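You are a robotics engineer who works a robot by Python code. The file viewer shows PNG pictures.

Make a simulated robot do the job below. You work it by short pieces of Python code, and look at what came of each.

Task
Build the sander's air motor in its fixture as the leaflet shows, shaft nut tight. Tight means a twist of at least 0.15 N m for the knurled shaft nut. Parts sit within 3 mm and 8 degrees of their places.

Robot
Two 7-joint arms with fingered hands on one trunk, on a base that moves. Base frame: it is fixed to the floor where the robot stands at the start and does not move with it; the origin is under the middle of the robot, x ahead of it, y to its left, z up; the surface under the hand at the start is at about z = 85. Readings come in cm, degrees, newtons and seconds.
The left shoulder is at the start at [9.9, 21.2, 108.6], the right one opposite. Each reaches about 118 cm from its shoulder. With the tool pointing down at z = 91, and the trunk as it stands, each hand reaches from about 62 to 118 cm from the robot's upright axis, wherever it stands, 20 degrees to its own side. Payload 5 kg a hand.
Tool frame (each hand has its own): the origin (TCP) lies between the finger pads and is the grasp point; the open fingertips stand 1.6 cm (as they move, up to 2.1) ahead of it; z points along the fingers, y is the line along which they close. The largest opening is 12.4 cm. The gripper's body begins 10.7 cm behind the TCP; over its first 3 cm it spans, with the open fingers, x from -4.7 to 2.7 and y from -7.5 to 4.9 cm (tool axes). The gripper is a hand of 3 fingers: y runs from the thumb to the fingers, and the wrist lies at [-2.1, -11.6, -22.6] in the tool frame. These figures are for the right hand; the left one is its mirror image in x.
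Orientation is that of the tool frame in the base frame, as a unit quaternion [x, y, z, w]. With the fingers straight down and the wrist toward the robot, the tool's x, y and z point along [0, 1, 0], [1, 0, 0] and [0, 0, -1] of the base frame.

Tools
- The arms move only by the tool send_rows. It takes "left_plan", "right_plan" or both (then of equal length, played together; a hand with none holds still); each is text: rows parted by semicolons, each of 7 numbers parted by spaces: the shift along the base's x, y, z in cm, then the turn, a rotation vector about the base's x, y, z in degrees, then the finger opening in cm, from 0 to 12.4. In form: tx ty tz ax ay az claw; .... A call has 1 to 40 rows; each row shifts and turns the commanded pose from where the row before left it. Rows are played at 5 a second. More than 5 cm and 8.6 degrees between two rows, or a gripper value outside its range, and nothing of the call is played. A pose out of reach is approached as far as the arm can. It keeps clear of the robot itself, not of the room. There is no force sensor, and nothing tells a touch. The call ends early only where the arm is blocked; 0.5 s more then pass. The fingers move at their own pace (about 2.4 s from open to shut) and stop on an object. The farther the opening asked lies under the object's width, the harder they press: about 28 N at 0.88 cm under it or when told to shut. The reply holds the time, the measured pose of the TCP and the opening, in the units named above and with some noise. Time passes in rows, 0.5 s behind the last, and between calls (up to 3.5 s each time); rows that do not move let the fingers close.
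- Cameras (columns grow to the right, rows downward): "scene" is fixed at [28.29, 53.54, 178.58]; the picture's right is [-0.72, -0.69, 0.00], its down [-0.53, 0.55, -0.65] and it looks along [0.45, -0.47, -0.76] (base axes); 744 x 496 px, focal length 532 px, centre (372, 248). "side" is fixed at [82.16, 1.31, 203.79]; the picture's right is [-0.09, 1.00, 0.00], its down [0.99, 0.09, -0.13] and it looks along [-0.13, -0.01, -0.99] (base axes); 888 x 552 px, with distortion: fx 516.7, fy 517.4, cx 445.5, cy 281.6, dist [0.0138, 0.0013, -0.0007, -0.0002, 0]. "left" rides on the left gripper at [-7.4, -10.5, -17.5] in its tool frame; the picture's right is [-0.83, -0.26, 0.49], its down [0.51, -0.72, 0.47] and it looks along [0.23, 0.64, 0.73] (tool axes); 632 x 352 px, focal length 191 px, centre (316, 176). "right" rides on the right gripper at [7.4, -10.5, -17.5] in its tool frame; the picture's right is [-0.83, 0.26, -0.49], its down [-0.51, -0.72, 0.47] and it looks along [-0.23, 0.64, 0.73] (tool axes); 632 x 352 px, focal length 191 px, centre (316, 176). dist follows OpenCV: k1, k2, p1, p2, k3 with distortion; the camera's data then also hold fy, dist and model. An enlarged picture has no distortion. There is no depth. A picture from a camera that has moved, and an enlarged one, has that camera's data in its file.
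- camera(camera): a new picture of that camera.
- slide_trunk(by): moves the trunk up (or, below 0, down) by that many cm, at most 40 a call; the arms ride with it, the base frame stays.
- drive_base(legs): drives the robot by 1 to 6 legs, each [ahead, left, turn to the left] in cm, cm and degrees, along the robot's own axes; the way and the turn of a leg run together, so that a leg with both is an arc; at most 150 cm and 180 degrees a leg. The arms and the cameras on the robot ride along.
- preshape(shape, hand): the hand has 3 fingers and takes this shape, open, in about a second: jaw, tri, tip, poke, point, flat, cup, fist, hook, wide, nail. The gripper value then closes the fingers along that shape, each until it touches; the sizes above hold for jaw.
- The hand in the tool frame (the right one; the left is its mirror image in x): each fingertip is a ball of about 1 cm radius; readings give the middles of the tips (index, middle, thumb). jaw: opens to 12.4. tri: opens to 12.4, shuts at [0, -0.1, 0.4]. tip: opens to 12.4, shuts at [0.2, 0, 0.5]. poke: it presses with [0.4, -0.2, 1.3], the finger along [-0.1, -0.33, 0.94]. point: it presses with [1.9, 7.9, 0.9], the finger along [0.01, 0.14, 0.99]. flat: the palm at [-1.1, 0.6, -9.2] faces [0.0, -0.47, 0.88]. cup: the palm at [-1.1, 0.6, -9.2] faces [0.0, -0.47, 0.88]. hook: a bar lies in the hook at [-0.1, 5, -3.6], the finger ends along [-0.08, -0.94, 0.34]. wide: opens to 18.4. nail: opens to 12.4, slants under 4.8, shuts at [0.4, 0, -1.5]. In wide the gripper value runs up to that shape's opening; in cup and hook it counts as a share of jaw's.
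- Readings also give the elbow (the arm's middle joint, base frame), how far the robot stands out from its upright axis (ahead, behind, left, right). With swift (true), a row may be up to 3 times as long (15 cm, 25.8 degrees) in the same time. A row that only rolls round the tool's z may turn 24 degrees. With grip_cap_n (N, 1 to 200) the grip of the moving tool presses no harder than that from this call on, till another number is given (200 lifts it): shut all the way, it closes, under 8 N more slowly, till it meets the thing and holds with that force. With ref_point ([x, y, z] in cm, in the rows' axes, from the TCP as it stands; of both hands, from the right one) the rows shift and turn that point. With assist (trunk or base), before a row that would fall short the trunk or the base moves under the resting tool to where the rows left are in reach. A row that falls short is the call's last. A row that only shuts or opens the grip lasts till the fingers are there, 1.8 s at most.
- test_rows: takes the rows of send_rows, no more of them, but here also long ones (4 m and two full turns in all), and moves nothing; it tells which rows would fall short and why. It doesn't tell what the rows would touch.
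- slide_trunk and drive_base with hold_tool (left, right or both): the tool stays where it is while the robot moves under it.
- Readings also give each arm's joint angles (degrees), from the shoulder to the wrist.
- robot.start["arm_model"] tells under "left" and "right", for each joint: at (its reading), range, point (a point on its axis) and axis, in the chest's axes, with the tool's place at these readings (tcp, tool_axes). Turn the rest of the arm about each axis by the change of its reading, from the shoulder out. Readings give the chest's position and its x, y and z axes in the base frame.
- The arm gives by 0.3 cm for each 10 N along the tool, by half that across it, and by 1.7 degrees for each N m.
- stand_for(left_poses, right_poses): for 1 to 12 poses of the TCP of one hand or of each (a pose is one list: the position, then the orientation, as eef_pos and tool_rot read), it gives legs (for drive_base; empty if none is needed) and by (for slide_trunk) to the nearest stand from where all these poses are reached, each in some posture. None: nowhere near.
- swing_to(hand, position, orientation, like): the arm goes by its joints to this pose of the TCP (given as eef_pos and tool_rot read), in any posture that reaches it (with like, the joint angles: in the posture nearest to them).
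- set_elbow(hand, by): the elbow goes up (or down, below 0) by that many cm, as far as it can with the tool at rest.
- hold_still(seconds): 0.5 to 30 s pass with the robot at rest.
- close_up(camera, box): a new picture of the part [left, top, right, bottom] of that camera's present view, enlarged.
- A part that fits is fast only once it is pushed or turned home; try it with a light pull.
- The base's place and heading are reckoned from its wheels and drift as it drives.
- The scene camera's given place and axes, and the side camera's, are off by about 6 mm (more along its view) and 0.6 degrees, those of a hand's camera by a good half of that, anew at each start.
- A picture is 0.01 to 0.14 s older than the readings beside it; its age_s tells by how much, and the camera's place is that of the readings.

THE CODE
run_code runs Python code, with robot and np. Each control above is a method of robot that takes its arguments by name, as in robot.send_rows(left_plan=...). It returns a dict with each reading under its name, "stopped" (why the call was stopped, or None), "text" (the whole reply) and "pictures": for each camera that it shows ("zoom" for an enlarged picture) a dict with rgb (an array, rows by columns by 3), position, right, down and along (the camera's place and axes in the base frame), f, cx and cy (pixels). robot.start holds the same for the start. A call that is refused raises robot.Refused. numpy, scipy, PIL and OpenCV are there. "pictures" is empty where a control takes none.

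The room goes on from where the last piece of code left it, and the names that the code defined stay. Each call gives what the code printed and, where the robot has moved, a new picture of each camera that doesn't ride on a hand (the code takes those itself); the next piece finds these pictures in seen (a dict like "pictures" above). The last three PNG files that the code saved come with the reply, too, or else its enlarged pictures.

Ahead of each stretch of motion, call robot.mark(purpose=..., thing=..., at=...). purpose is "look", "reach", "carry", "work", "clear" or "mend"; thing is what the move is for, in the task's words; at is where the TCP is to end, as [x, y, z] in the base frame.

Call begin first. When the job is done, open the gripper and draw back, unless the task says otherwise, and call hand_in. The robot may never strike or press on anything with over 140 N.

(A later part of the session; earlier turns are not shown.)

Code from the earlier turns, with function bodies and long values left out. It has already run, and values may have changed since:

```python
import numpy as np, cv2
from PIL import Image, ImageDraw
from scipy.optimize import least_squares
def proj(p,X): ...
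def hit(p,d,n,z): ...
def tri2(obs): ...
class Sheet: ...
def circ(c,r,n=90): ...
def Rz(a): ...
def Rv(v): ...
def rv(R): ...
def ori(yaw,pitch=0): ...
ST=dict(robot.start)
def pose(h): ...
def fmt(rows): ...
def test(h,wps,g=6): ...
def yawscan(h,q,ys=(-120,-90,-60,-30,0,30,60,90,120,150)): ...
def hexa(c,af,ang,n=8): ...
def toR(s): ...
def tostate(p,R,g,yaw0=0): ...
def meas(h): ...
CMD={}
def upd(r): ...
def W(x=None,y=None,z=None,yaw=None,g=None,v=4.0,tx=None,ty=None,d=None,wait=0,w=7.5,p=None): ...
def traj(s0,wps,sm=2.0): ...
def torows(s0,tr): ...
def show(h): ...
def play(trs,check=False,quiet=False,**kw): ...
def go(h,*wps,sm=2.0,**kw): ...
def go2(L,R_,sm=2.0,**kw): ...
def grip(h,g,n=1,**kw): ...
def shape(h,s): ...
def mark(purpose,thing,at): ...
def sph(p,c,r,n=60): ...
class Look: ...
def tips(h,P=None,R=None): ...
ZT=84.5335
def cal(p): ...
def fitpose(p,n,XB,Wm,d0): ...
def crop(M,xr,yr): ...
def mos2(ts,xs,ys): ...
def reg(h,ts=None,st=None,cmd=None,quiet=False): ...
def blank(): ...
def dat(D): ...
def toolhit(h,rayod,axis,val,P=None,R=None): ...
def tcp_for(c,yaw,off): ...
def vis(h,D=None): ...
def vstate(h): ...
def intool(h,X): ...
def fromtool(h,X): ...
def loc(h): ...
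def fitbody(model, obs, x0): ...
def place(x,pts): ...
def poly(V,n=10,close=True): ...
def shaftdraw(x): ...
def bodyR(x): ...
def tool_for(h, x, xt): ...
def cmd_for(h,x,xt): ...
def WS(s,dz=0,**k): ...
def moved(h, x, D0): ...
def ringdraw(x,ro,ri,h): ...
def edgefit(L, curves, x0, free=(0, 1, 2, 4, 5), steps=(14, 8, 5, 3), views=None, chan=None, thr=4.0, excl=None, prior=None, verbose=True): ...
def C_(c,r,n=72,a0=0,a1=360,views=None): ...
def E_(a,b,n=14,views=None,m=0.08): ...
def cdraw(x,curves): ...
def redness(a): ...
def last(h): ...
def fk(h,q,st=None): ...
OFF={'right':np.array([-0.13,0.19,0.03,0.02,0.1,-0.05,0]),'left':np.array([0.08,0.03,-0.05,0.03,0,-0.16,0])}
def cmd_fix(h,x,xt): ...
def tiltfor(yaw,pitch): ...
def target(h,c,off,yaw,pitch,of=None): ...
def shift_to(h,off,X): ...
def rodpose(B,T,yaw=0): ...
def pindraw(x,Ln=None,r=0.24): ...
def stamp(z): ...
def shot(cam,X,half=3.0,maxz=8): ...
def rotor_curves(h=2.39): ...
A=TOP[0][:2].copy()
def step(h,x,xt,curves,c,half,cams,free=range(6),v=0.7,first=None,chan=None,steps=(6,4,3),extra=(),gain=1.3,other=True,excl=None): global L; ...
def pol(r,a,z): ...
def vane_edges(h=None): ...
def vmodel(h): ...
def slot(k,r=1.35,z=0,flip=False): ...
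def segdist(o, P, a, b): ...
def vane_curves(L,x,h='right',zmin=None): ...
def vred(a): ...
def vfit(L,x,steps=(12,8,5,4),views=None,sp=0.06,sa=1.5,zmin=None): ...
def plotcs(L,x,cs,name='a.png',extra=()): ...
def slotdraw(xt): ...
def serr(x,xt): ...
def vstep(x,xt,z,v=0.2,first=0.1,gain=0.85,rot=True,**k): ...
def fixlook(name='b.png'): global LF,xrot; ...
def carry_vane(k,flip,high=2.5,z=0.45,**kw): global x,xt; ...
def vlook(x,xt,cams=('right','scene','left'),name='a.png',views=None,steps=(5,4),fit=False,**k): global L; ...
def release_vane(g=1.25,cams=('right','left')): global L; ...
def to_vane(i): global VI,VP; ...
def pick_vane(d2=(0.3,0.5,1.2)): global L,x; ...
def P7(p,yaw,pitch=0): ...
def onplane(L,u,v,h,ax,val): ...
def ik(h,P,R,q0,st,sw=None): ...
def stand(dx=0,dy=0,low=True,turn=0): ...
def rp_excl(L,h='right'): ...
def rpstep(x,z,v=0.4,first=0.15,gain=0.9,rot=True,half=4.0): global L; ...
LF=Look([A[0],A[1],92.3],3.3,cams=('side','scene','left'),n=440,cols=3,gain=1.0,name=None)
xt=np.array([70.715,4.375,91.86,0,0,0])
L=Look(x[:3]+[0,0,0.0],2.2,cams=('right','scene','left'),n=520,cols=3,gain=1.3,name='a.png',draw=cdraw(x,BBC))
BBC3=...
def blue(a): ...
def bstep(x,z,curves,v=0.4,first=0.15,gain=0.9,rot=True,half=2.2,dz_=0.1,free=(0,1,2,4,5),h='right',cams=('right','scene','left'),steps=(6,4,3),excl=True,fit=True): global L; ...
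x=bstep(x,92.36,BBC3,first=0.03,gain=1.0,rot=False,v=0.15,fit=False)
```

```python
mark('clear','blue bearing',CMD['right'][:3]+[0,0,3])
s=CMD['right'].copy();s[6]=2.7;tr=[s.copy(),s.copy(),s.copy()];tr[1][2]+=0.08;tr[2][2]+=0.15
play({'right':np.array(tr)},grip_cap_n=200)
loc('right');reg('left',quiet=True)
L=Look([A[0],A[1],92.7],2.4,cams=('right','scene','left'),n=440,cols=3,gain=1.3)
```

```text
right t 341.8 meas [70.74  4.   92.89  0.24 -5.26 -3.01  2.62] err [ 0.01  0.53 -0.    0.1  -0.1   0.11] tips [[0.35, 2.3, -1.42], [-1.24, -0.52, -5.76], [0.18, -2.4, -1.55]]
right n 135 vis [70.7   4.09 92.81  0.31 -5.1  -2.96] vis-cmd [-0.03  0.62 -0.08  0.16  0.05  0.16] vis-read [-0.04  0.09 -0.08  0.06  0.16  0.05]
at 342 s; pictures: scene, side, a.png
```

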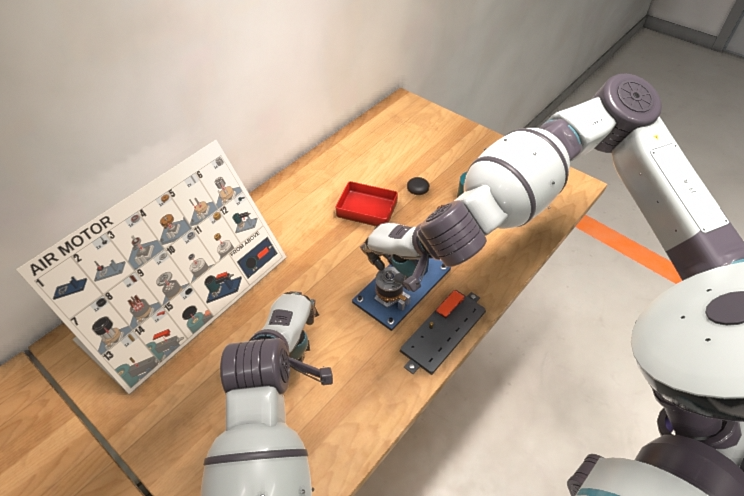

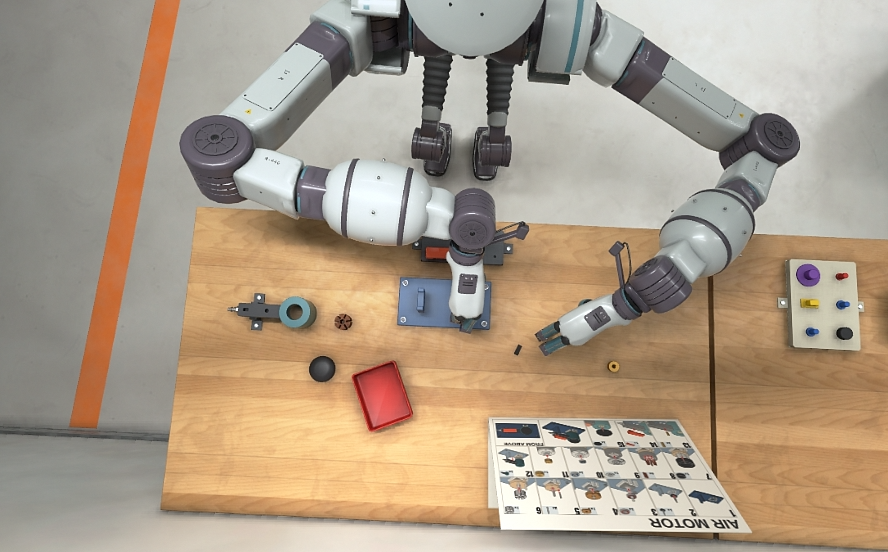

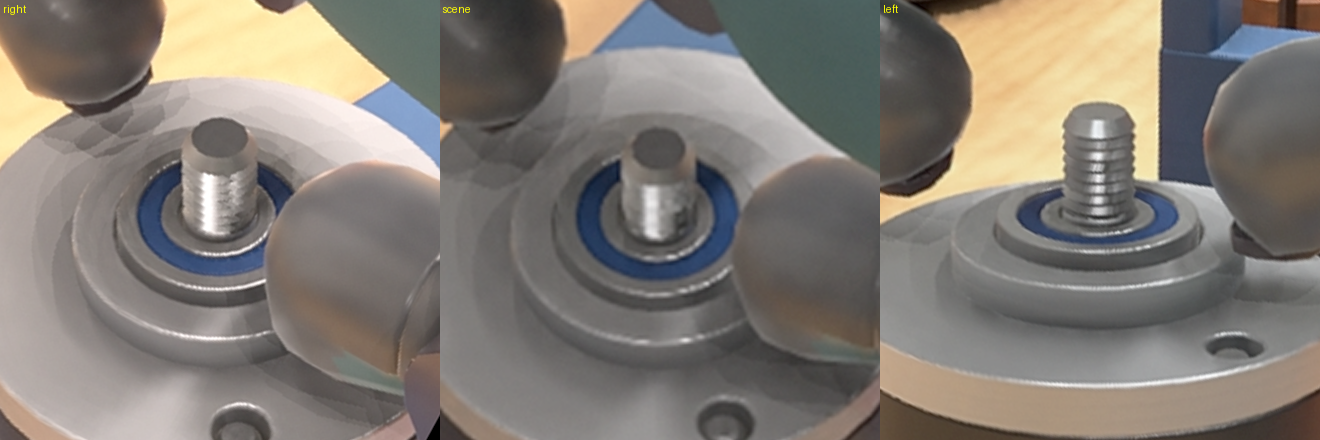

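```python
xb2=edgefit(L,[BBC3[0],BBC3[3]],np.array([70.72,4.38,92.05,0,0,0]),free=(0,1,2,4,5),steps=(6,4,3),excl=rp_excl(L));L.plot('a.png',draw=cdraw(xb2,[BBC3[0]]))
LF.plot('b.png',draw=[circ([70.725,4.371,92.05],1.15,40),circ([70.725,4.371,92.05],0.475,24)])
z=robot.close_up(camera='scene',box=[160,160,290,290])['pictures']['zoom']['rgb'];Image.fromarray(z).resize((z.shape[1]*2,z.shape[0]*2),Image.LANCZOS).save('c.png')
```

```text
fit [70.732  4.378 92.07   0.    -0.506  0.049] inliers {0: '14/17', 1: '15/16', 2: '32/33'}
at 342 s; pictures: a.png, b.png, c.png
```

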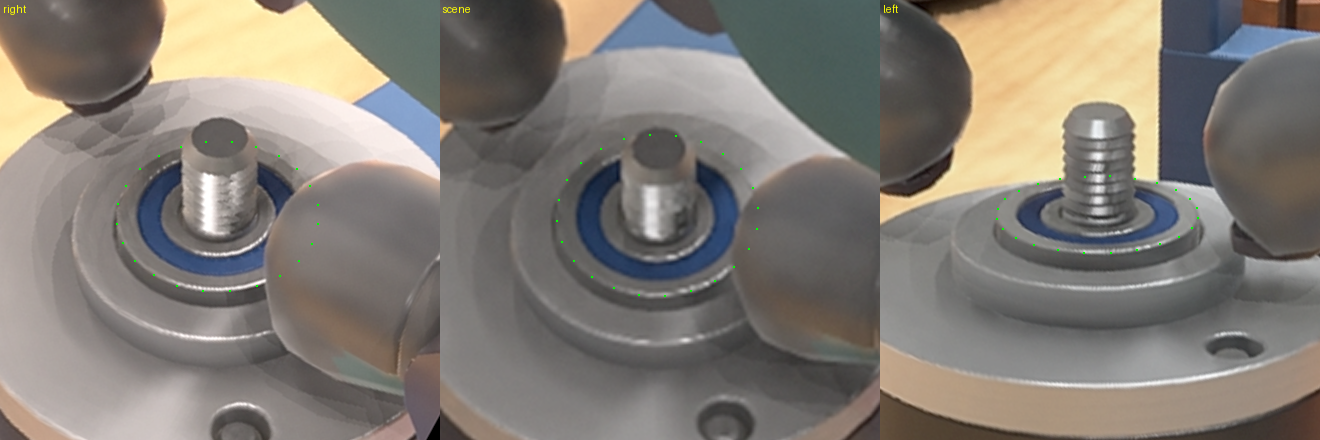

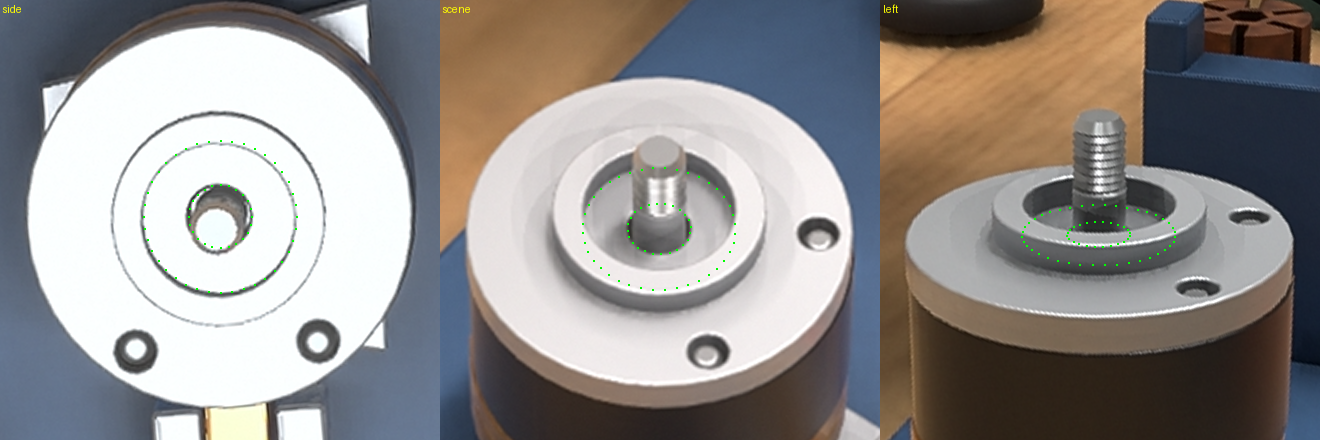

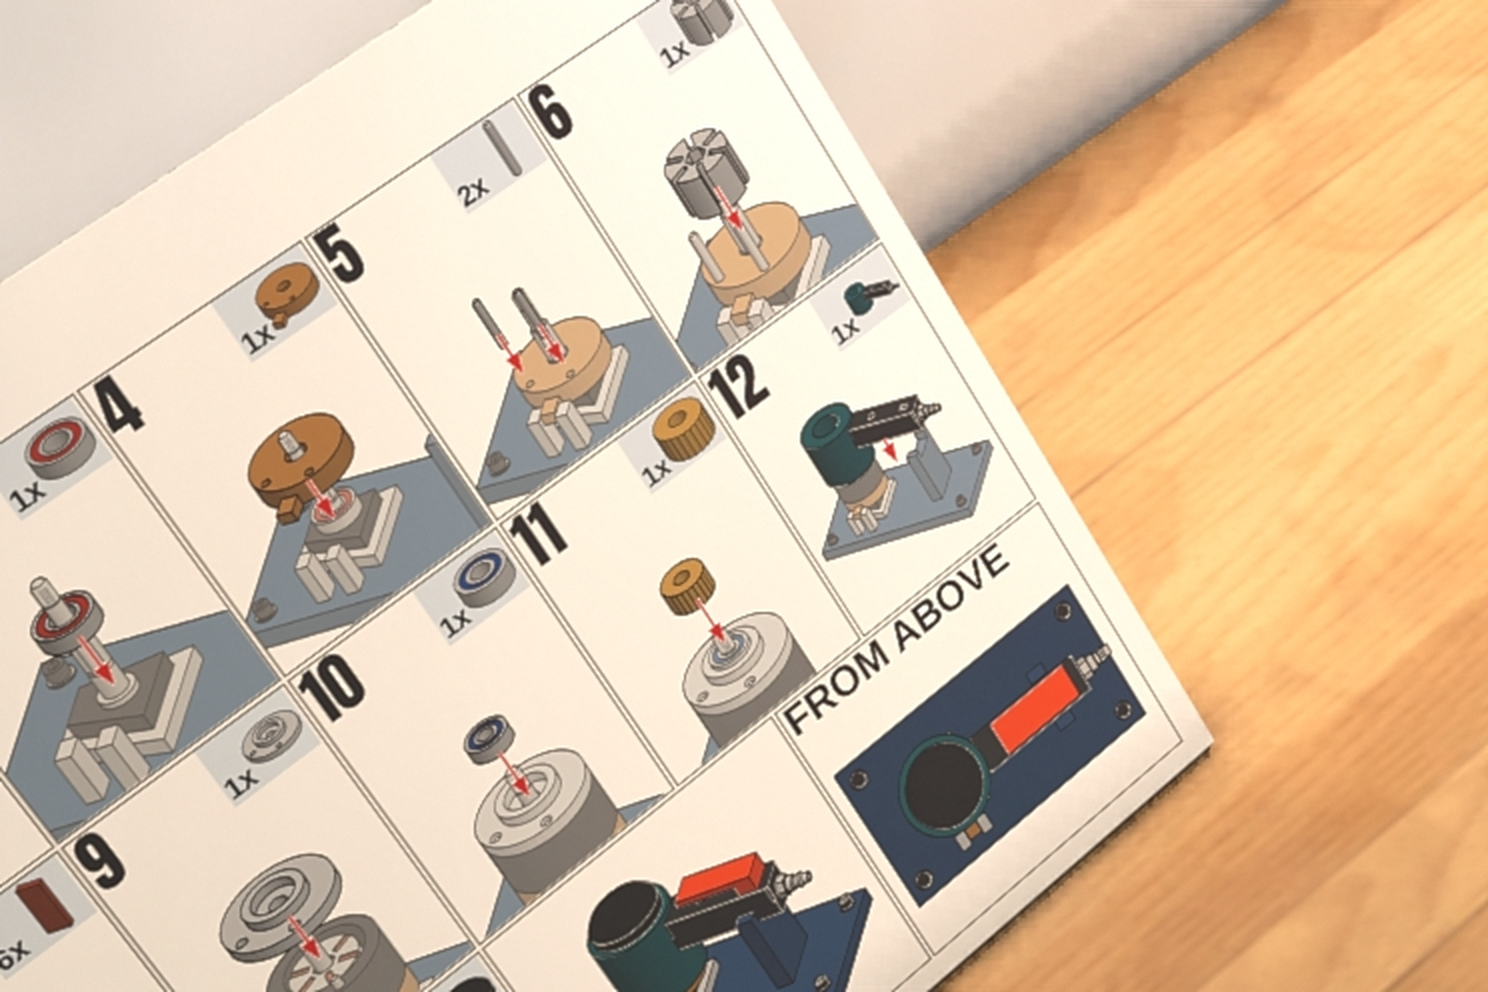

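```python
t=tiltfor(48,-14)
mark('clear','blue bearing',[69,-18,91.5])
go('right',W(d=[0,0,3.2],v=1.3,g=3.5),W(70,-6,98,yaw=20,tx=2,ty=-6,g=6,v=3.5),W(69,-18,92.5,yaw=48,tx=t['tx'],ty=t['ty'],g=8,v=3.5),check=True)
r=upd(robot.slide_trunk(by=15,hold_tool='both'));print({k:ST[k] for k in('left_elbow','right_elbow','chest position','left_joint angles','right_joint angles')})
show('left');show('right');loc('right');loc('left')
NUT=np.array([81.37,39.16,ZT,0,0,0])
L=Look(NUT[:3]+[0,0,0.7],2.2,cams=('side','scene','left'),n=440,cols=3,gain=1.2,name='a.png',draw=[circ([81.37,39.16,ZT+1.2],1.2,40),circ([81.37,39.16,ZT+1.2],0.45,20)])
LF=Look([A[0],A[1],92.8],3.3,cams=('side','scene','right'),n=440,cols=3,gain=1.0,name='b.png',draw=[circ([A[0],A[1],93.95],0.27,20)])
for ys in ([0,-40,-80,-100,-120,-140],[0,40,70,90,110,130]):
    print(test('left',[([81,39,92],ori(0)),([70.7,4.4,97],ori(0))]+[([70.7,4.4,94.5],ori(y)) for y in ys])['text'][:500])
```

```text
right t 344.7 meas [ 69.07 -17.65  92.58  48.46  10.37  -9.58   6.83] err [ 0.07  0.35  0.08  0.46 -0.03 -0.22] tips [[-0.02, 4.79, 0.39], [-1.24, -0.52, -5.76], [-0.1, -4.93, 0.3]]
{'left_elbow': [28.75, 63.54, 106.3], 'right_elbow': [30.26, -63.98, 118.71], 'chest position': [6.82, 0.07, 116.65], 'left_joint angles': [94.0, 66.0, -62.4, 107.6, 92.4, -44.5, -16.5], 'right_joint angles': [133.6, 67.4, -108.1, 120.4, -97.3, 30.3, -171.7]}
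left t 347.6 meas [ 74.69  25.03  89.89 -49.92 -10.91  -8.99   5.1 ] err [-0.31  0.03 -0.61  0.08 -0.18  0.  ] tips [[-1.21, 3.46, 0.49], [1.19, 3.57, 0.43], [-0.04, -3.61, 0.25]]
right t 347.6 meas [ 68.9  -17.68  92.43  48.2   10.14  -9.53   7.74] err [-0.1   0.32 -0.07  0.2  -0.27 -0.16] tips [[-0.02, 4.93, 0.51], [-1.24, -0.52, -5.76], [0.0, -5.08, 0.42]]
right n 73 vis [ 68.96 -17.98  92.4   48.33  10.37  -9.4 ] vis-cmd [-0.04  0.02 -0.1   0.33 -0.04 -0.03] vis-read [ 0.06 -0.3  -0.03  0.13  0.23  0.13]
left n 100 vis [ 74.61  25.15  89.69 -49.72 -10.79  -9.12] vis-cmd [-0.39  0.15 -0.81  0.28 -0.06 -0.13] vis-read [-0.08  0.12 -0.2   0.19  0.12 -0.13]
every row is in reach
left fingertips at the last pose, as now bent (base frame): [[67.4, 3.2, 94.2], [68.9, 1.3, 94.2], [73.6, 6.8, 94.4]]
left hand would fall short: row 8 (row 8: joint 3, 7 at its end (1 is at the shoulder); short by 0.1 cm and 3.0 degrees; another posture of the arm reaches the last pose; with assist the robot looks for a place from which the rows are in reach)
left fingertips at the last pose, as now bent (base frame): [[69.5, 7.9, 94.2], [67.6, 6.4, 94.2], [73.1, 1.7, 94.4]]
at 348 s; pictures: scene, side, a.png, b.png
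```

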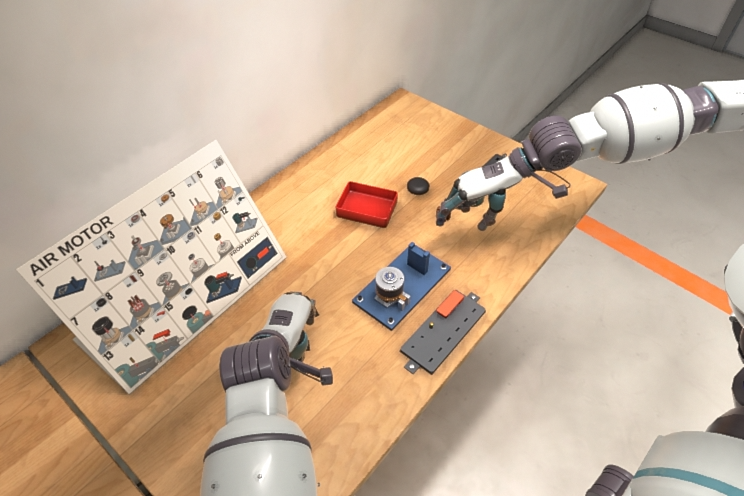

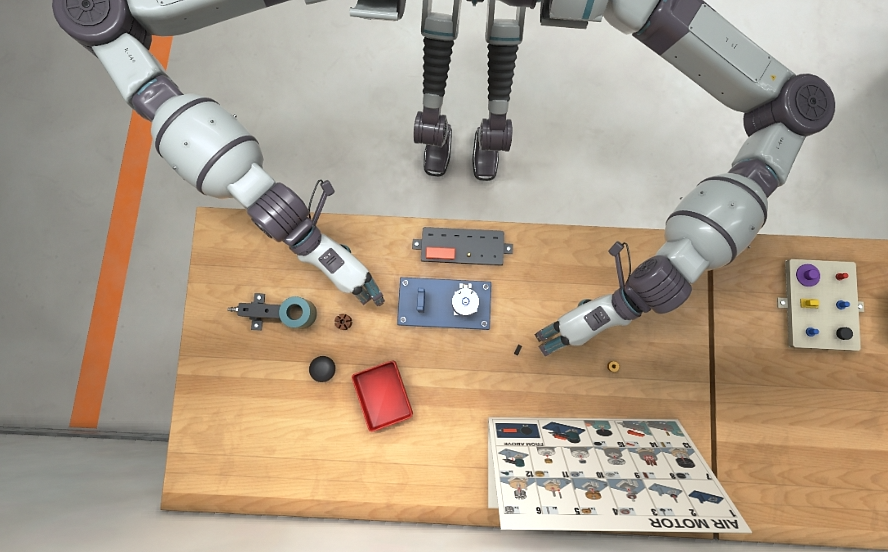

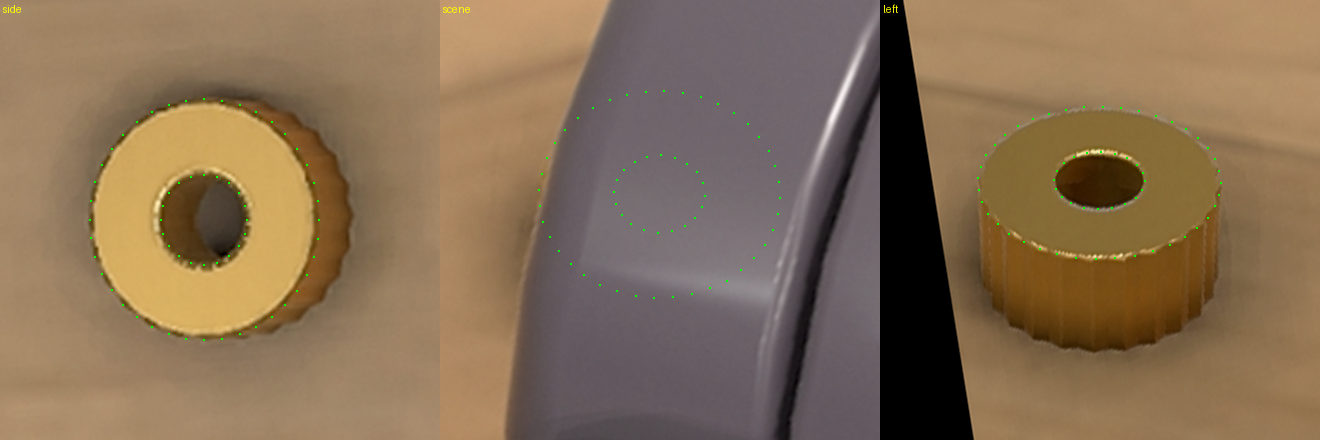

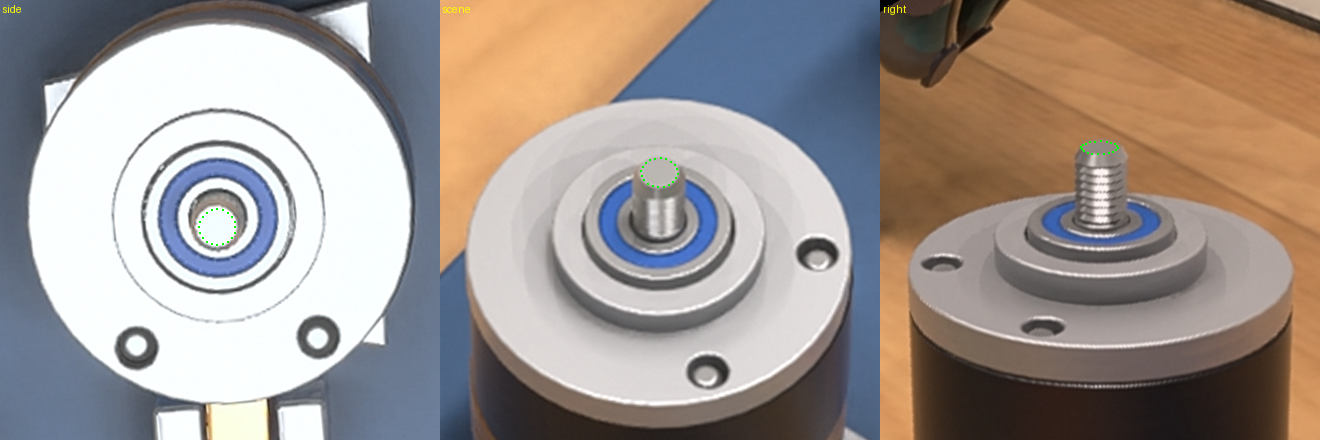

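```python
NTC=[C_([0,0,1.2],1.17,48),C_([0,0,1.2],0.46,24)]
NUT=edgefit(L,NTC,NUT,free=(0,1),steps=(5,3),views=(0,2))
OFF['left']=np.array([-0.3,0.1,-0.75,0.25,0,-0.1,0])
TRI=np.array([0.1,0.17,0.7])
s=target('left',[NUT[0],NUT[1],ZT+1.25+1.3],TRI,-5,-1.3);print(s)
mark('reach','shaft nut',s-[0,0,1.3,0,0,0,0])
go('left',W(77.5,32,92.5,yaw=-28,tx=-4,ty=-6,v=3),WS(s,2.0,g=4.0,v=2.5),WS(s,v=1.0),check=True,grip_cap_n=200)
loc('left');T=fromtool('left',ST['left_fingertips']);print(T-NUT[:3],ST['left_elbow'],ST['left_joint angles'])
L=Look(NUT[:3]+[0,0,1.5],3.8,cams=('left','side'),n=520,cols=3,gain=1.2,name='a.png',draw=cdraw(NUT,NTC),balls=[np.r_[t,1] for t in T])
```

```text
fit [81.35  39.16  84.534  0.     0.     0.   ] inliers {0: '12/17', 2: '33/35'}
[81.456 38.976 88.529 -5.25  -0.113 -1.195  5.   ]
left t 351.0 meas [81.24 39.2  88.18 -5.11 -0.15 -1.53  4.03] err [-0.22  0.22 -0.35  0.14 -0.04 -0.34] tips [[-1.21, 3.0, 0.46], [1.24, 2.97, 0.56], [0.04, -3.16, 0.33]]
left n 117 vis [81.18 39.25 88.01 -5.15 -0.14 -1.46] vis-cmd [-0.27  0.27 -0.51  0.1  -0.02 -0.26] vis-read [-0.06  0.05 -0.17 -0.04  0.01  0.08]
[[ 2.725 -1.384  3.098]
 [ 2.917  1.059  2.997]
 [-3.3    0.414  3.071]] [30.55, 63.13, 107.8] [99.4, 65.0, -66.3, 100.1, 61.6, -60.3, 32.0]
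at 351 s; pictures: scene, side, a.png
```

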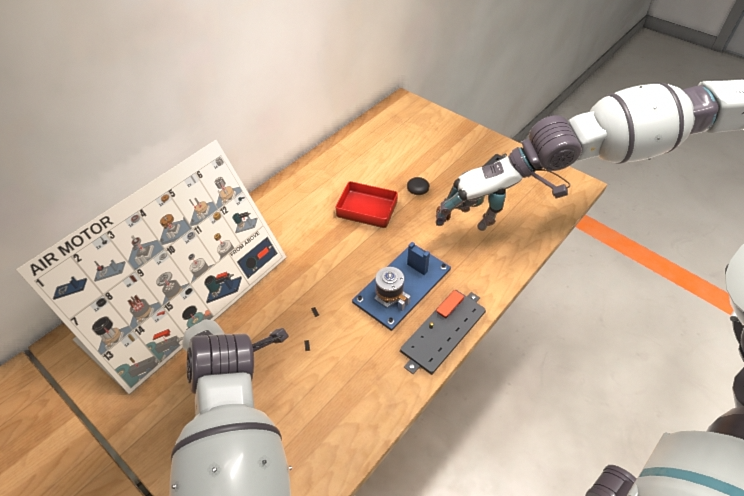

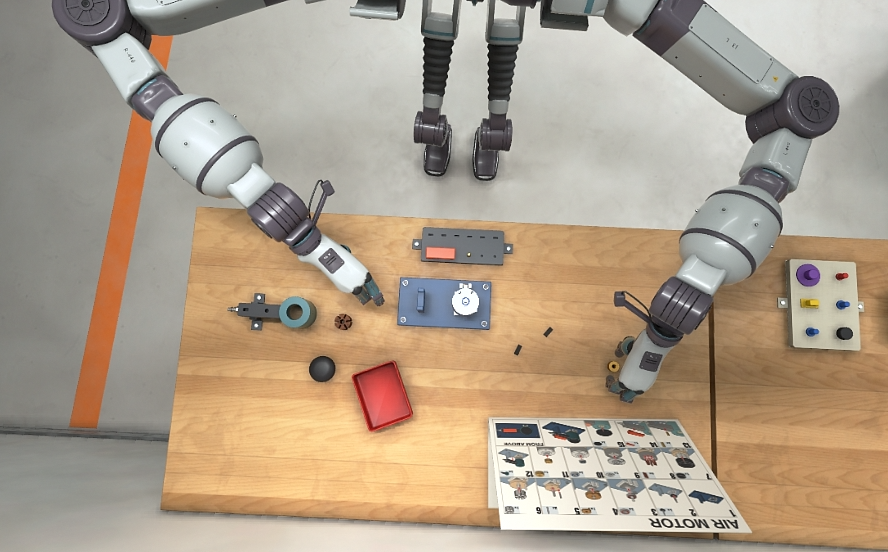

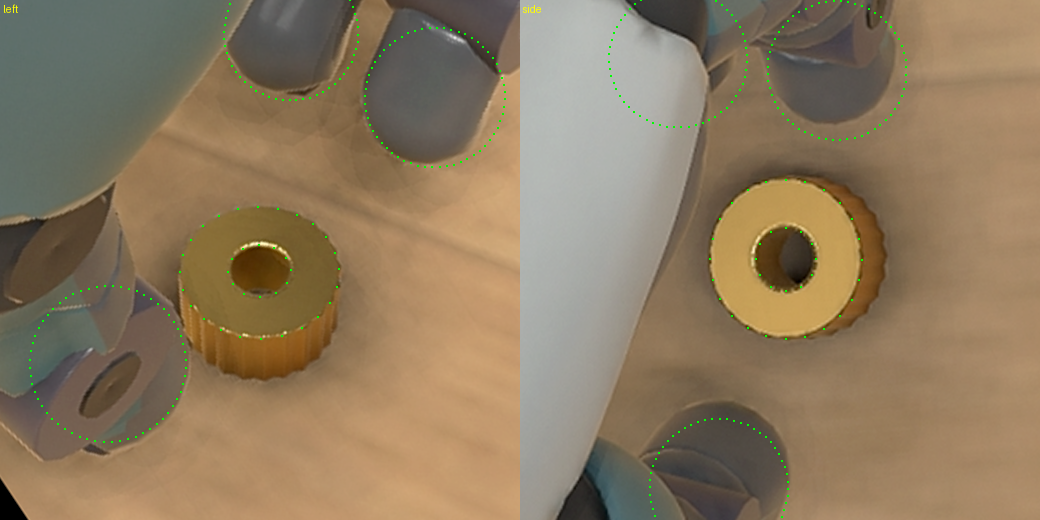

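```python
d=shift_to('left',[0.17,0.3,1.94],NUT[:3]);print(d)
go('left',W(d=[d[0],d[1],-0.6],v=0.5),W(d=[0,0,d[2]+0.6],v=0.45),sm=1)
grip('left',0,n=4,grip_cap_n=14)
loc('left');T=fromtool('left',ST['left_fingertips']);print(T-NUT[:3])
L=Look(NUT[:3]+[0,0,1.2],2.6,cams=('left','side'),n=440,cols=3,gain=1.2,name=None)
x=edgefit(L,NTC,NUT,free=(0,1),steps=(10,6,3));L.plot('b.png',draw=cdraw(x,NTC));xb=x.copy();D0=last('left')
mark('carry','shaft nut',[A[0],A[1],95.5])
go('left',W(d=[0,0,1.0],v=0.6),W(d=[-0.3,-0.8,1.3],v=0.9),sm=1)
loc('left');x=moved('left',xb,D0);print(x,intool('left',x[:3]))
L=Look(x[:3]+[0,0,0.8],2.6,cams=('left','side'),n=440,cols=3,gain=1.2,name='a.png',draw=cdraw(x,NTC))
```

```text
[-0.198 -0.229 -1.549]
left t 352.3 meas [80.84 38.77 86.58 -5.11 -0.15 -1.53  4.06] err [-0.42  0.02 -0.4   0.14 -0.04 -0.34] tips [[-1.21, 3.0, 0.46], [1.24, 2.97, 0.56], [0.04, -3.16, 0.33]]
left t 354.7 meas [80.83 38.79 86.6  -5.11 -0.15 -1.53  1.33] err [-0.43  0.04 -0.38  0.14 -0.04 -0.34] tips [[-1.18, 1.43, 0.46], [1.21, 1.53, 0.5], [-0.04, -2.0, 0.44]]
left n 110 vis [80.92 38.87 86.57 -5.13 -0.11 -1.42] vis-cmd [-0.34  0.12 -0.41  0.12  0.   -0.22] vis-read [ 0.09  0.08 -0.03 -0.03  0.04  0.12]
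[[ 0.897 -1.594  1.611]
 [ 1.211  0.777  1.574]
 [-2.417 -0.152  1.546]]
fit [81.278 39.121 84.534  0.     0.     0.   ] inliers {0: '4/7', 1: '6/6'}
left t 356.0 meas [80.71 37.98 88.79 -5.11 -0.15 -1.53  1.32] err [-0.25  0.03 -0.49  0.14 -0.04 -0.34] tips [[-1.18, 1.43, 0.46], [1.22, 1.64, 0.46], [-0.04, -2.0, 0.44]]
left n 138 vis [80.66 38.1  88.6  -5.16 -0.09 -1.51] vis-cmd [-0.3   0.16 -0.68  0.09  0.02 -0.32] vis-read [-0.05  0.12 -0.19 -0.05  0.06  0.02]
[81.023 38.357 86.568 -0.02   0.019 -0.097] [0.283 0.287 2.043]
at 356 s; pictures: scene, side, b.png, a.png
```

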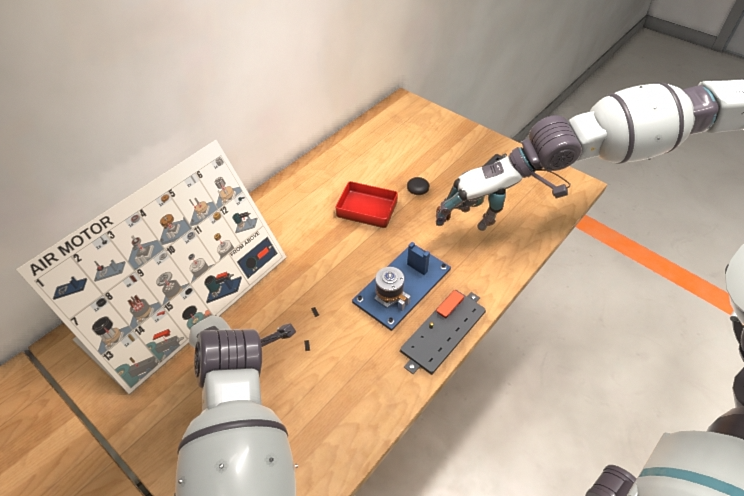

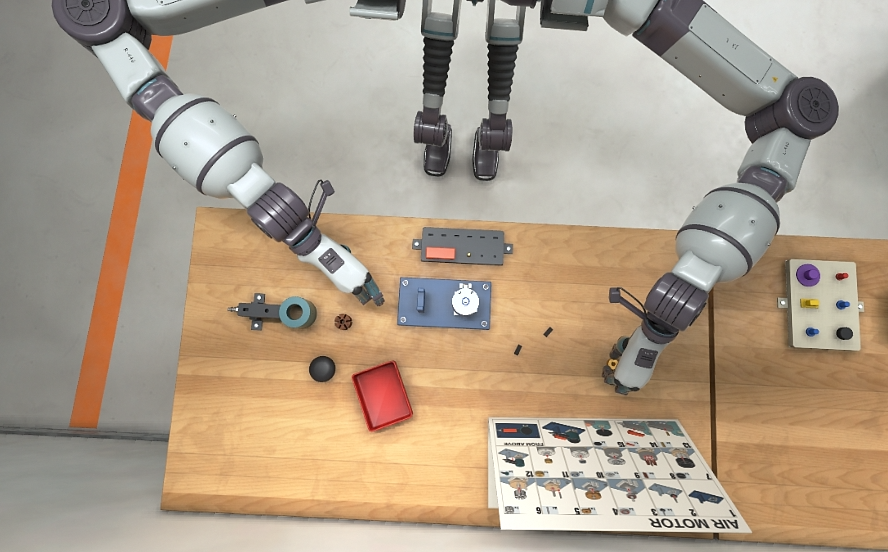

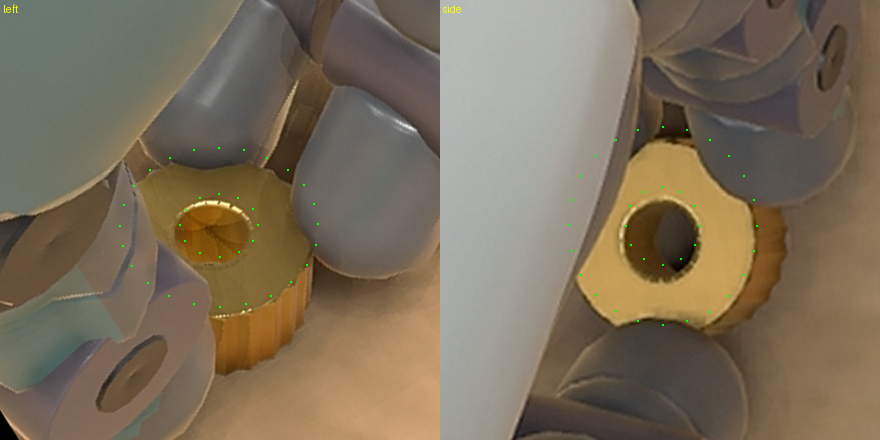

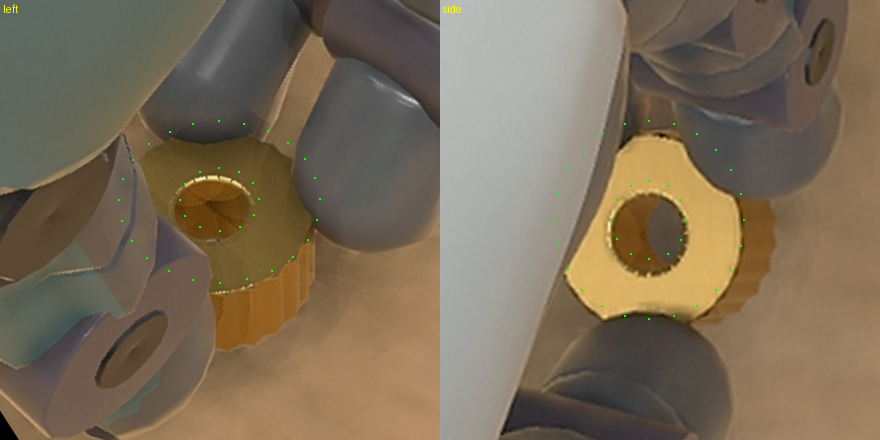

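```python
X,e=L.tri((213,210),(648,232));print(X,e)
NH=[C_([0,0,1.2],0.47,36)]
x=np.r_[X-[0,0,1.2],0,0,0];x=edgefit(L,NH,x,free=(0,1,2),steps=(4,3));L.plot('b.png',draw=cdraw(x,NTC));print(intool('left',x[:3]))
xt=np.array([A[0],A[1],92.77,0,0,0])
OFF['left']=np.array([0.0,-0.15,-0.6,0.1,0,-0.1,0])
xb=x.copy();D0=last('left');t=xt.copy();t[2]=95.0;t[3]=10;s=cmd_fix('left',x,t);print(s)
go('left',W(79,31,93,v=2.5),W(73,13,s[2]+1.0,yaw=2,v=3.5),WS(s,0.9,v=2.5),WS(s,v=0.9),sm=3,check=True)
loc('left');reg('right',quiet=True);x=moved('left',xb,D0);print('pred',x,ST['left_elbow'],ST['left_joint angles'])
NT3=[C_([0,0,1.2],0.47,36),C_([0,0,0],1.19,30,170,310,views=(1,)),C_([0,0,1.2],1.17,24,200,280)]
L=Look(x[:3]+[0,0,0.0],2.6,cams=('left','right','scene'),n=520,cols=3,gain=1.3,name='a.png',draw=cdraw(x,NT3)+[circ([A[0],A[1],93.95],0.27,20)])
```

```text
[80.878 38.373 87.726] [0.011 0.011]
fit [80.872 38.381 86.507  0.     0.     0.   ] inliers {0: '10/13', 1: '21/21'}
[0.294 0.133 2.101]
[70.547  4.219 97.696  4.745  0.172 -1.407  0.   ]
left t 359.7 meas [70.18  4.31 97.36  5.11 -0.01 -1.54  1.1 ] err [-0.37  0.09 -0.34  0.36 -0.18 -0.13] tips [[-1.28, 1.14, 0.36], [1.28, 1.54, 0.48], [-0.15, -1.45, 0.19]]
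left n 194 vis [70.38  4.06 97.16  5.01  0.05 -1.49] vis-cmd [-0.16 -0.16 -0.54  0.26 -0.12 -0.09] vis-read [ 0.2  -0.25 -0.2  -0.1   0.07  0.05]
pred [70.547  4.369 95.059 10.163 -0.123  0.012] [48.38, 46.79, 108.11] [109.7, 36.4, -70.3, 120.3, 47.9, -99.8, 77.6]
at 360 s; pictures: scene, side, b.png, a.png
```

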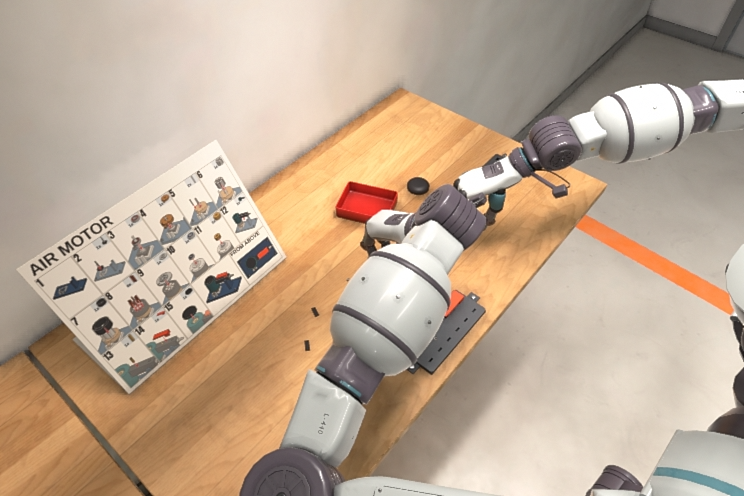

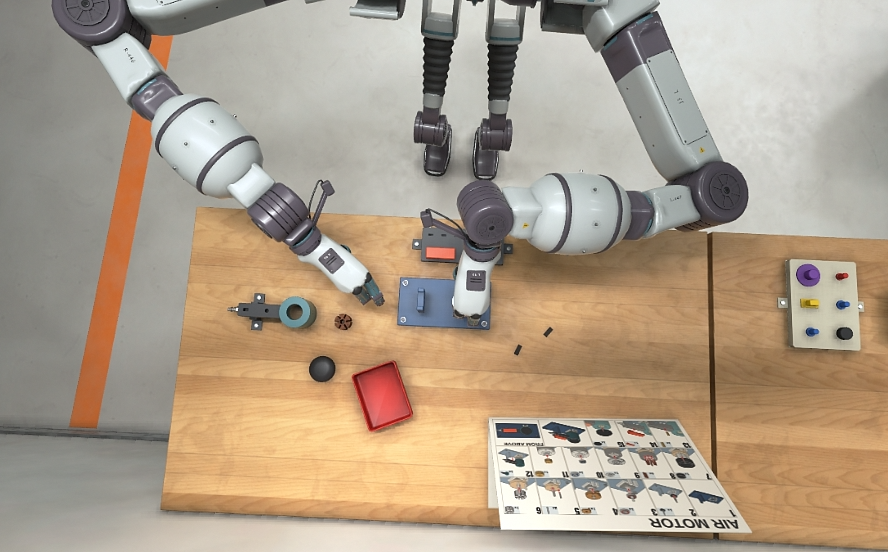

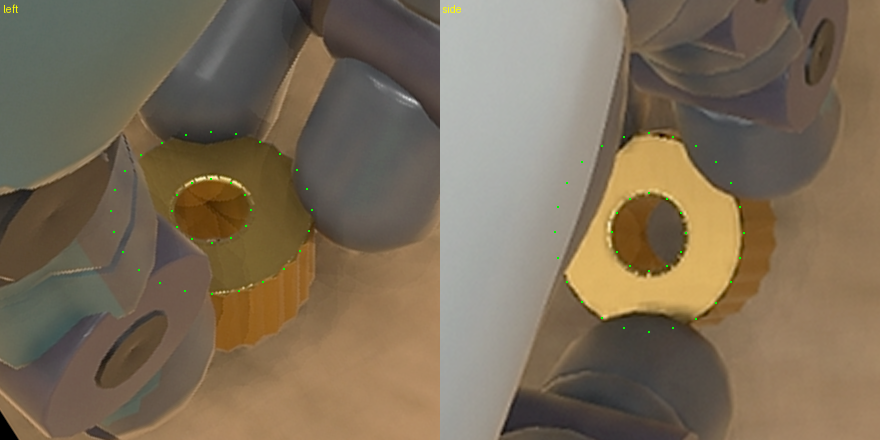

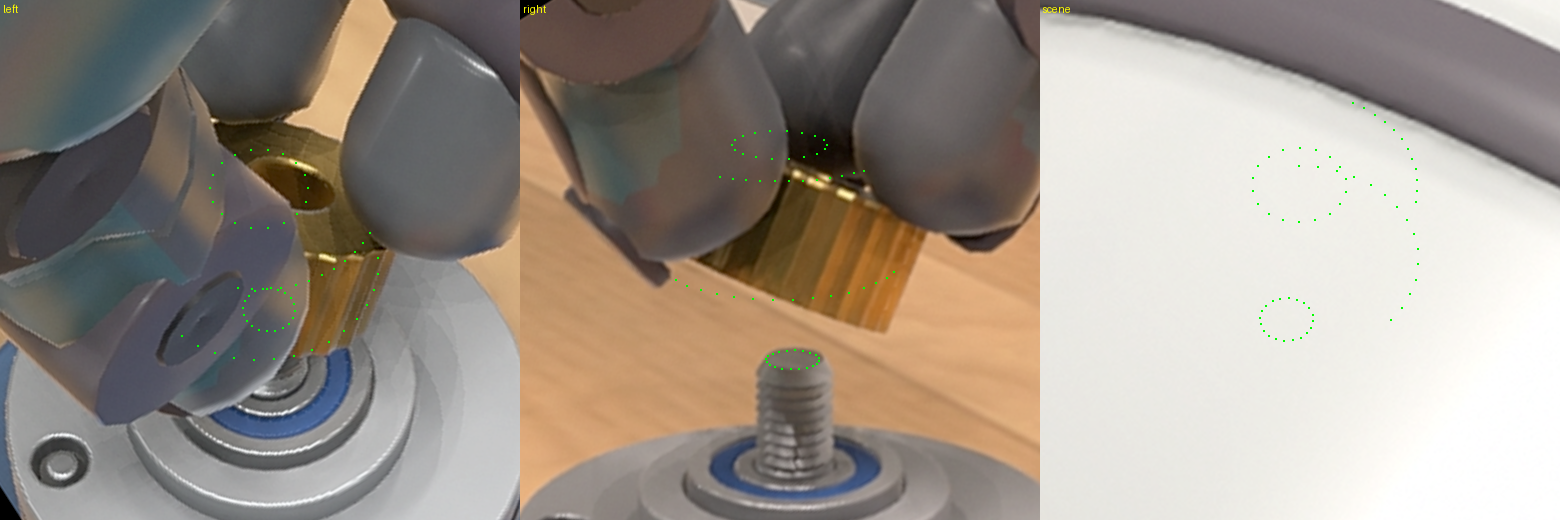

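```python
Lo=L
L=Look(x[:3]+[0,0,0.5],2.0,cams=('left','right'),n=640,cols=2,gain=1.4,name=None)
NT4=[C_([0,0,1.2],0.47,36,views=(0,)),C_([0,0,0],1.19,30,170,300,views=(1,)),C_([0,0,1.2],1.17,16,205,265)]
x0=np.array([70.65,4.4,94.9,0,-3,25.])
x1=edgefit(L,NT4,x0,free=(0,1,2,4,5),steps=(25,16,10,6,4));L.plot('a.png',draw=cdraw(x1,NT4+[C_([0,0,0],1.19,30,300,530),C_([0,0,1.2],1.17,30,265,565)]))
for p in (-12,-18,-26):
    print(p,test('left',[([70.4,4.2,96.5],ori(5,p))])['text'][:200])
```

```text
fit [70.755  4.563 95.164  0.    10.184 12.476] inliers {0: '6/7', 1: '2/2'}
-12 every row is in reach
left fingertips at the last pose, as now bent (base frame): [[71.8, 3.1, 96.2], [72.1, 5.7, 96.1], [69.3, 3.9, 95.9]]
-18 every row is in reach
left fingertips at the last pose, as now bent (base frame): [[71.9, 3.1, 96.3], [72.1, 5.7, 96.3], [69.3, 3.9, 95.8]]
-26 every row is in reach
left fingertips at the last pose, as now bent (base frame): [[71.8, 3.1, 96.5], [72.1, 5.7, 96.5], [69.4, 3.9, 95.6]]
at 360 s; pictures: scene, side, a.png
```

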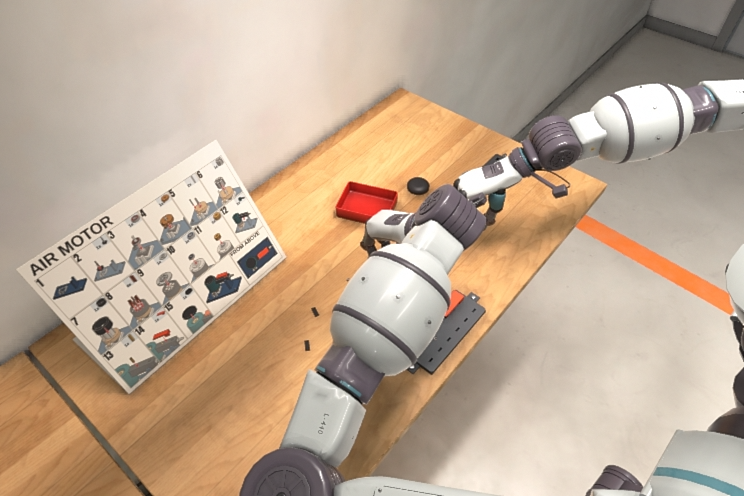

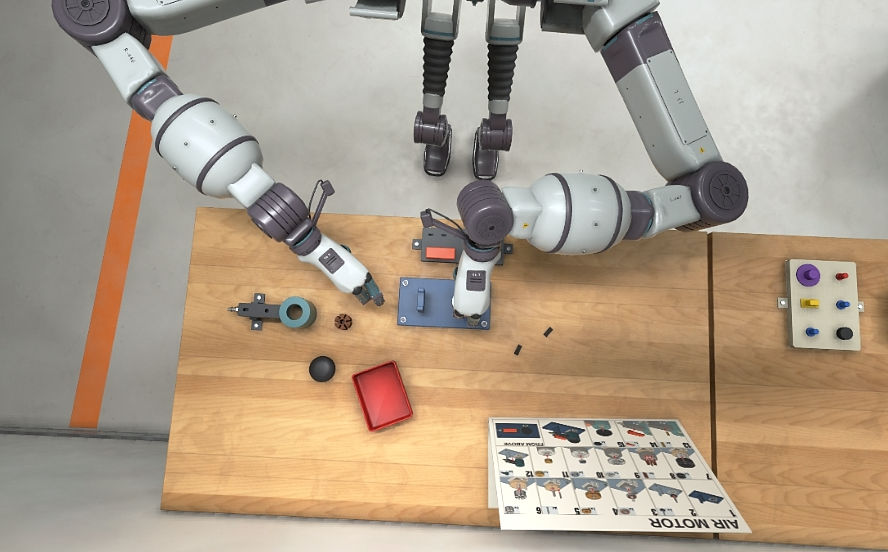

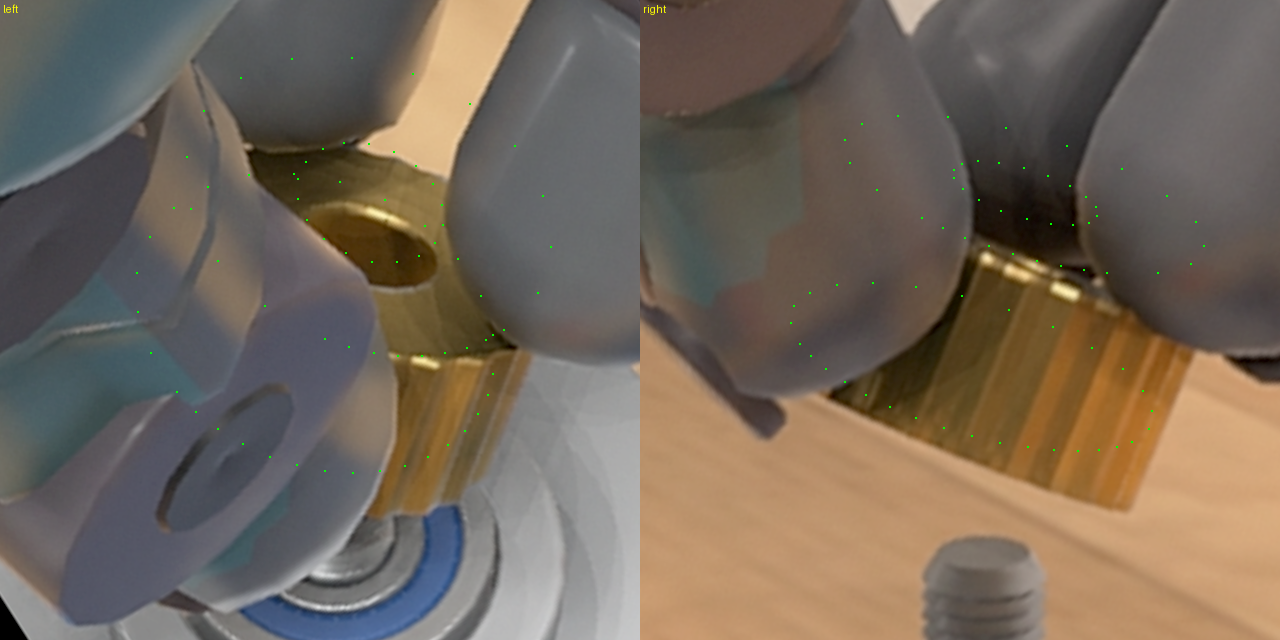

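```python
def ptfit(L,obs,x0,free=(0,1,2,4,5)):
    x=np.array(x0,float);free=list(free)
    def f(y):
        xx=x.copy();xx[free]=y;r=[]
        for P,pts in obs:
            for u,v in pts:
                k=int(v//L.n)*L.cols+int(u//L.n);uv=proj(L.V[k],place(xx,P))-0.5;q=np.array([u%L.n,v%L.n])
                a,b=uv[:-1],uv[1:];t=np.clip(((q-a)*(b-a)).sum(1)/((b-a)**2).sum(1),0,1);r.append(np.linalg.norm(a+t[:,None]*(b-a)-q,axis=1).min())
        return np.array(r)
    s=least_squares(f,x[free],loss='soft_l1',f_scale=2,x_scale=[.1 if i<3 else 3 for i in free]);x[free]=s.x;print('ptfit',x.round(3),s.fun.round(1));return x
cc=lambda r,z:C_([0,0,z],r,121,0,363)[0]
obs=[(cc(0.46,1.2),[(305,218),(350,204),(410,225),(438,268),(420,288),(375,287)]),(cc(1.18,1.2),[(395,356),(440,358),(490,353),(310,151),(370,151),(420,166),(975,245),(1060,285),(1130,315),(1195,348)]),(cc(1.19,0),[(372,515),(420,513),(465,500),(835,397),(920,440),(1000,472),(1080,502),(1128,511)])]
x1=ptfit(L,obs,x0);L.plot('a.png',draw=[place(x1,cc(r,z)[::3]) for r,z in((.46,1.2),(1.18,1.2),(1.19,0))]+[circ([A[0],A[1],93.95],0.27,20)])
print(intool('left',place(x1,[[0,0,0],[0,0,1.2]])))
T=fromtool('left',np.array(ST['left_fingertips'])+[0.15,0.25,0.33]);print((T-x1[:3])@bodyR(x1))
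```

```text
ptfit [70.508  4.315 94.732  0.    -2.542 26.517] [ 0.3  2.9  0.4  3.3  1.3  0.2  2.4  0.6  0.7  5.5  2.9  3.1  0.6  1.1  2.2 11.7  0.6  0.4  1.   4.4  3.5  2.5  0.9  0.5]
[[0.243 0.081 2.427]
 [0.246 0.647 1.369]]
[[ 0.455 -1.344  2.145]
 [ 0.638  1.242  2.234]
 [-2.    -0.423  1.077]]
at 360 s; pictures: a.png
```

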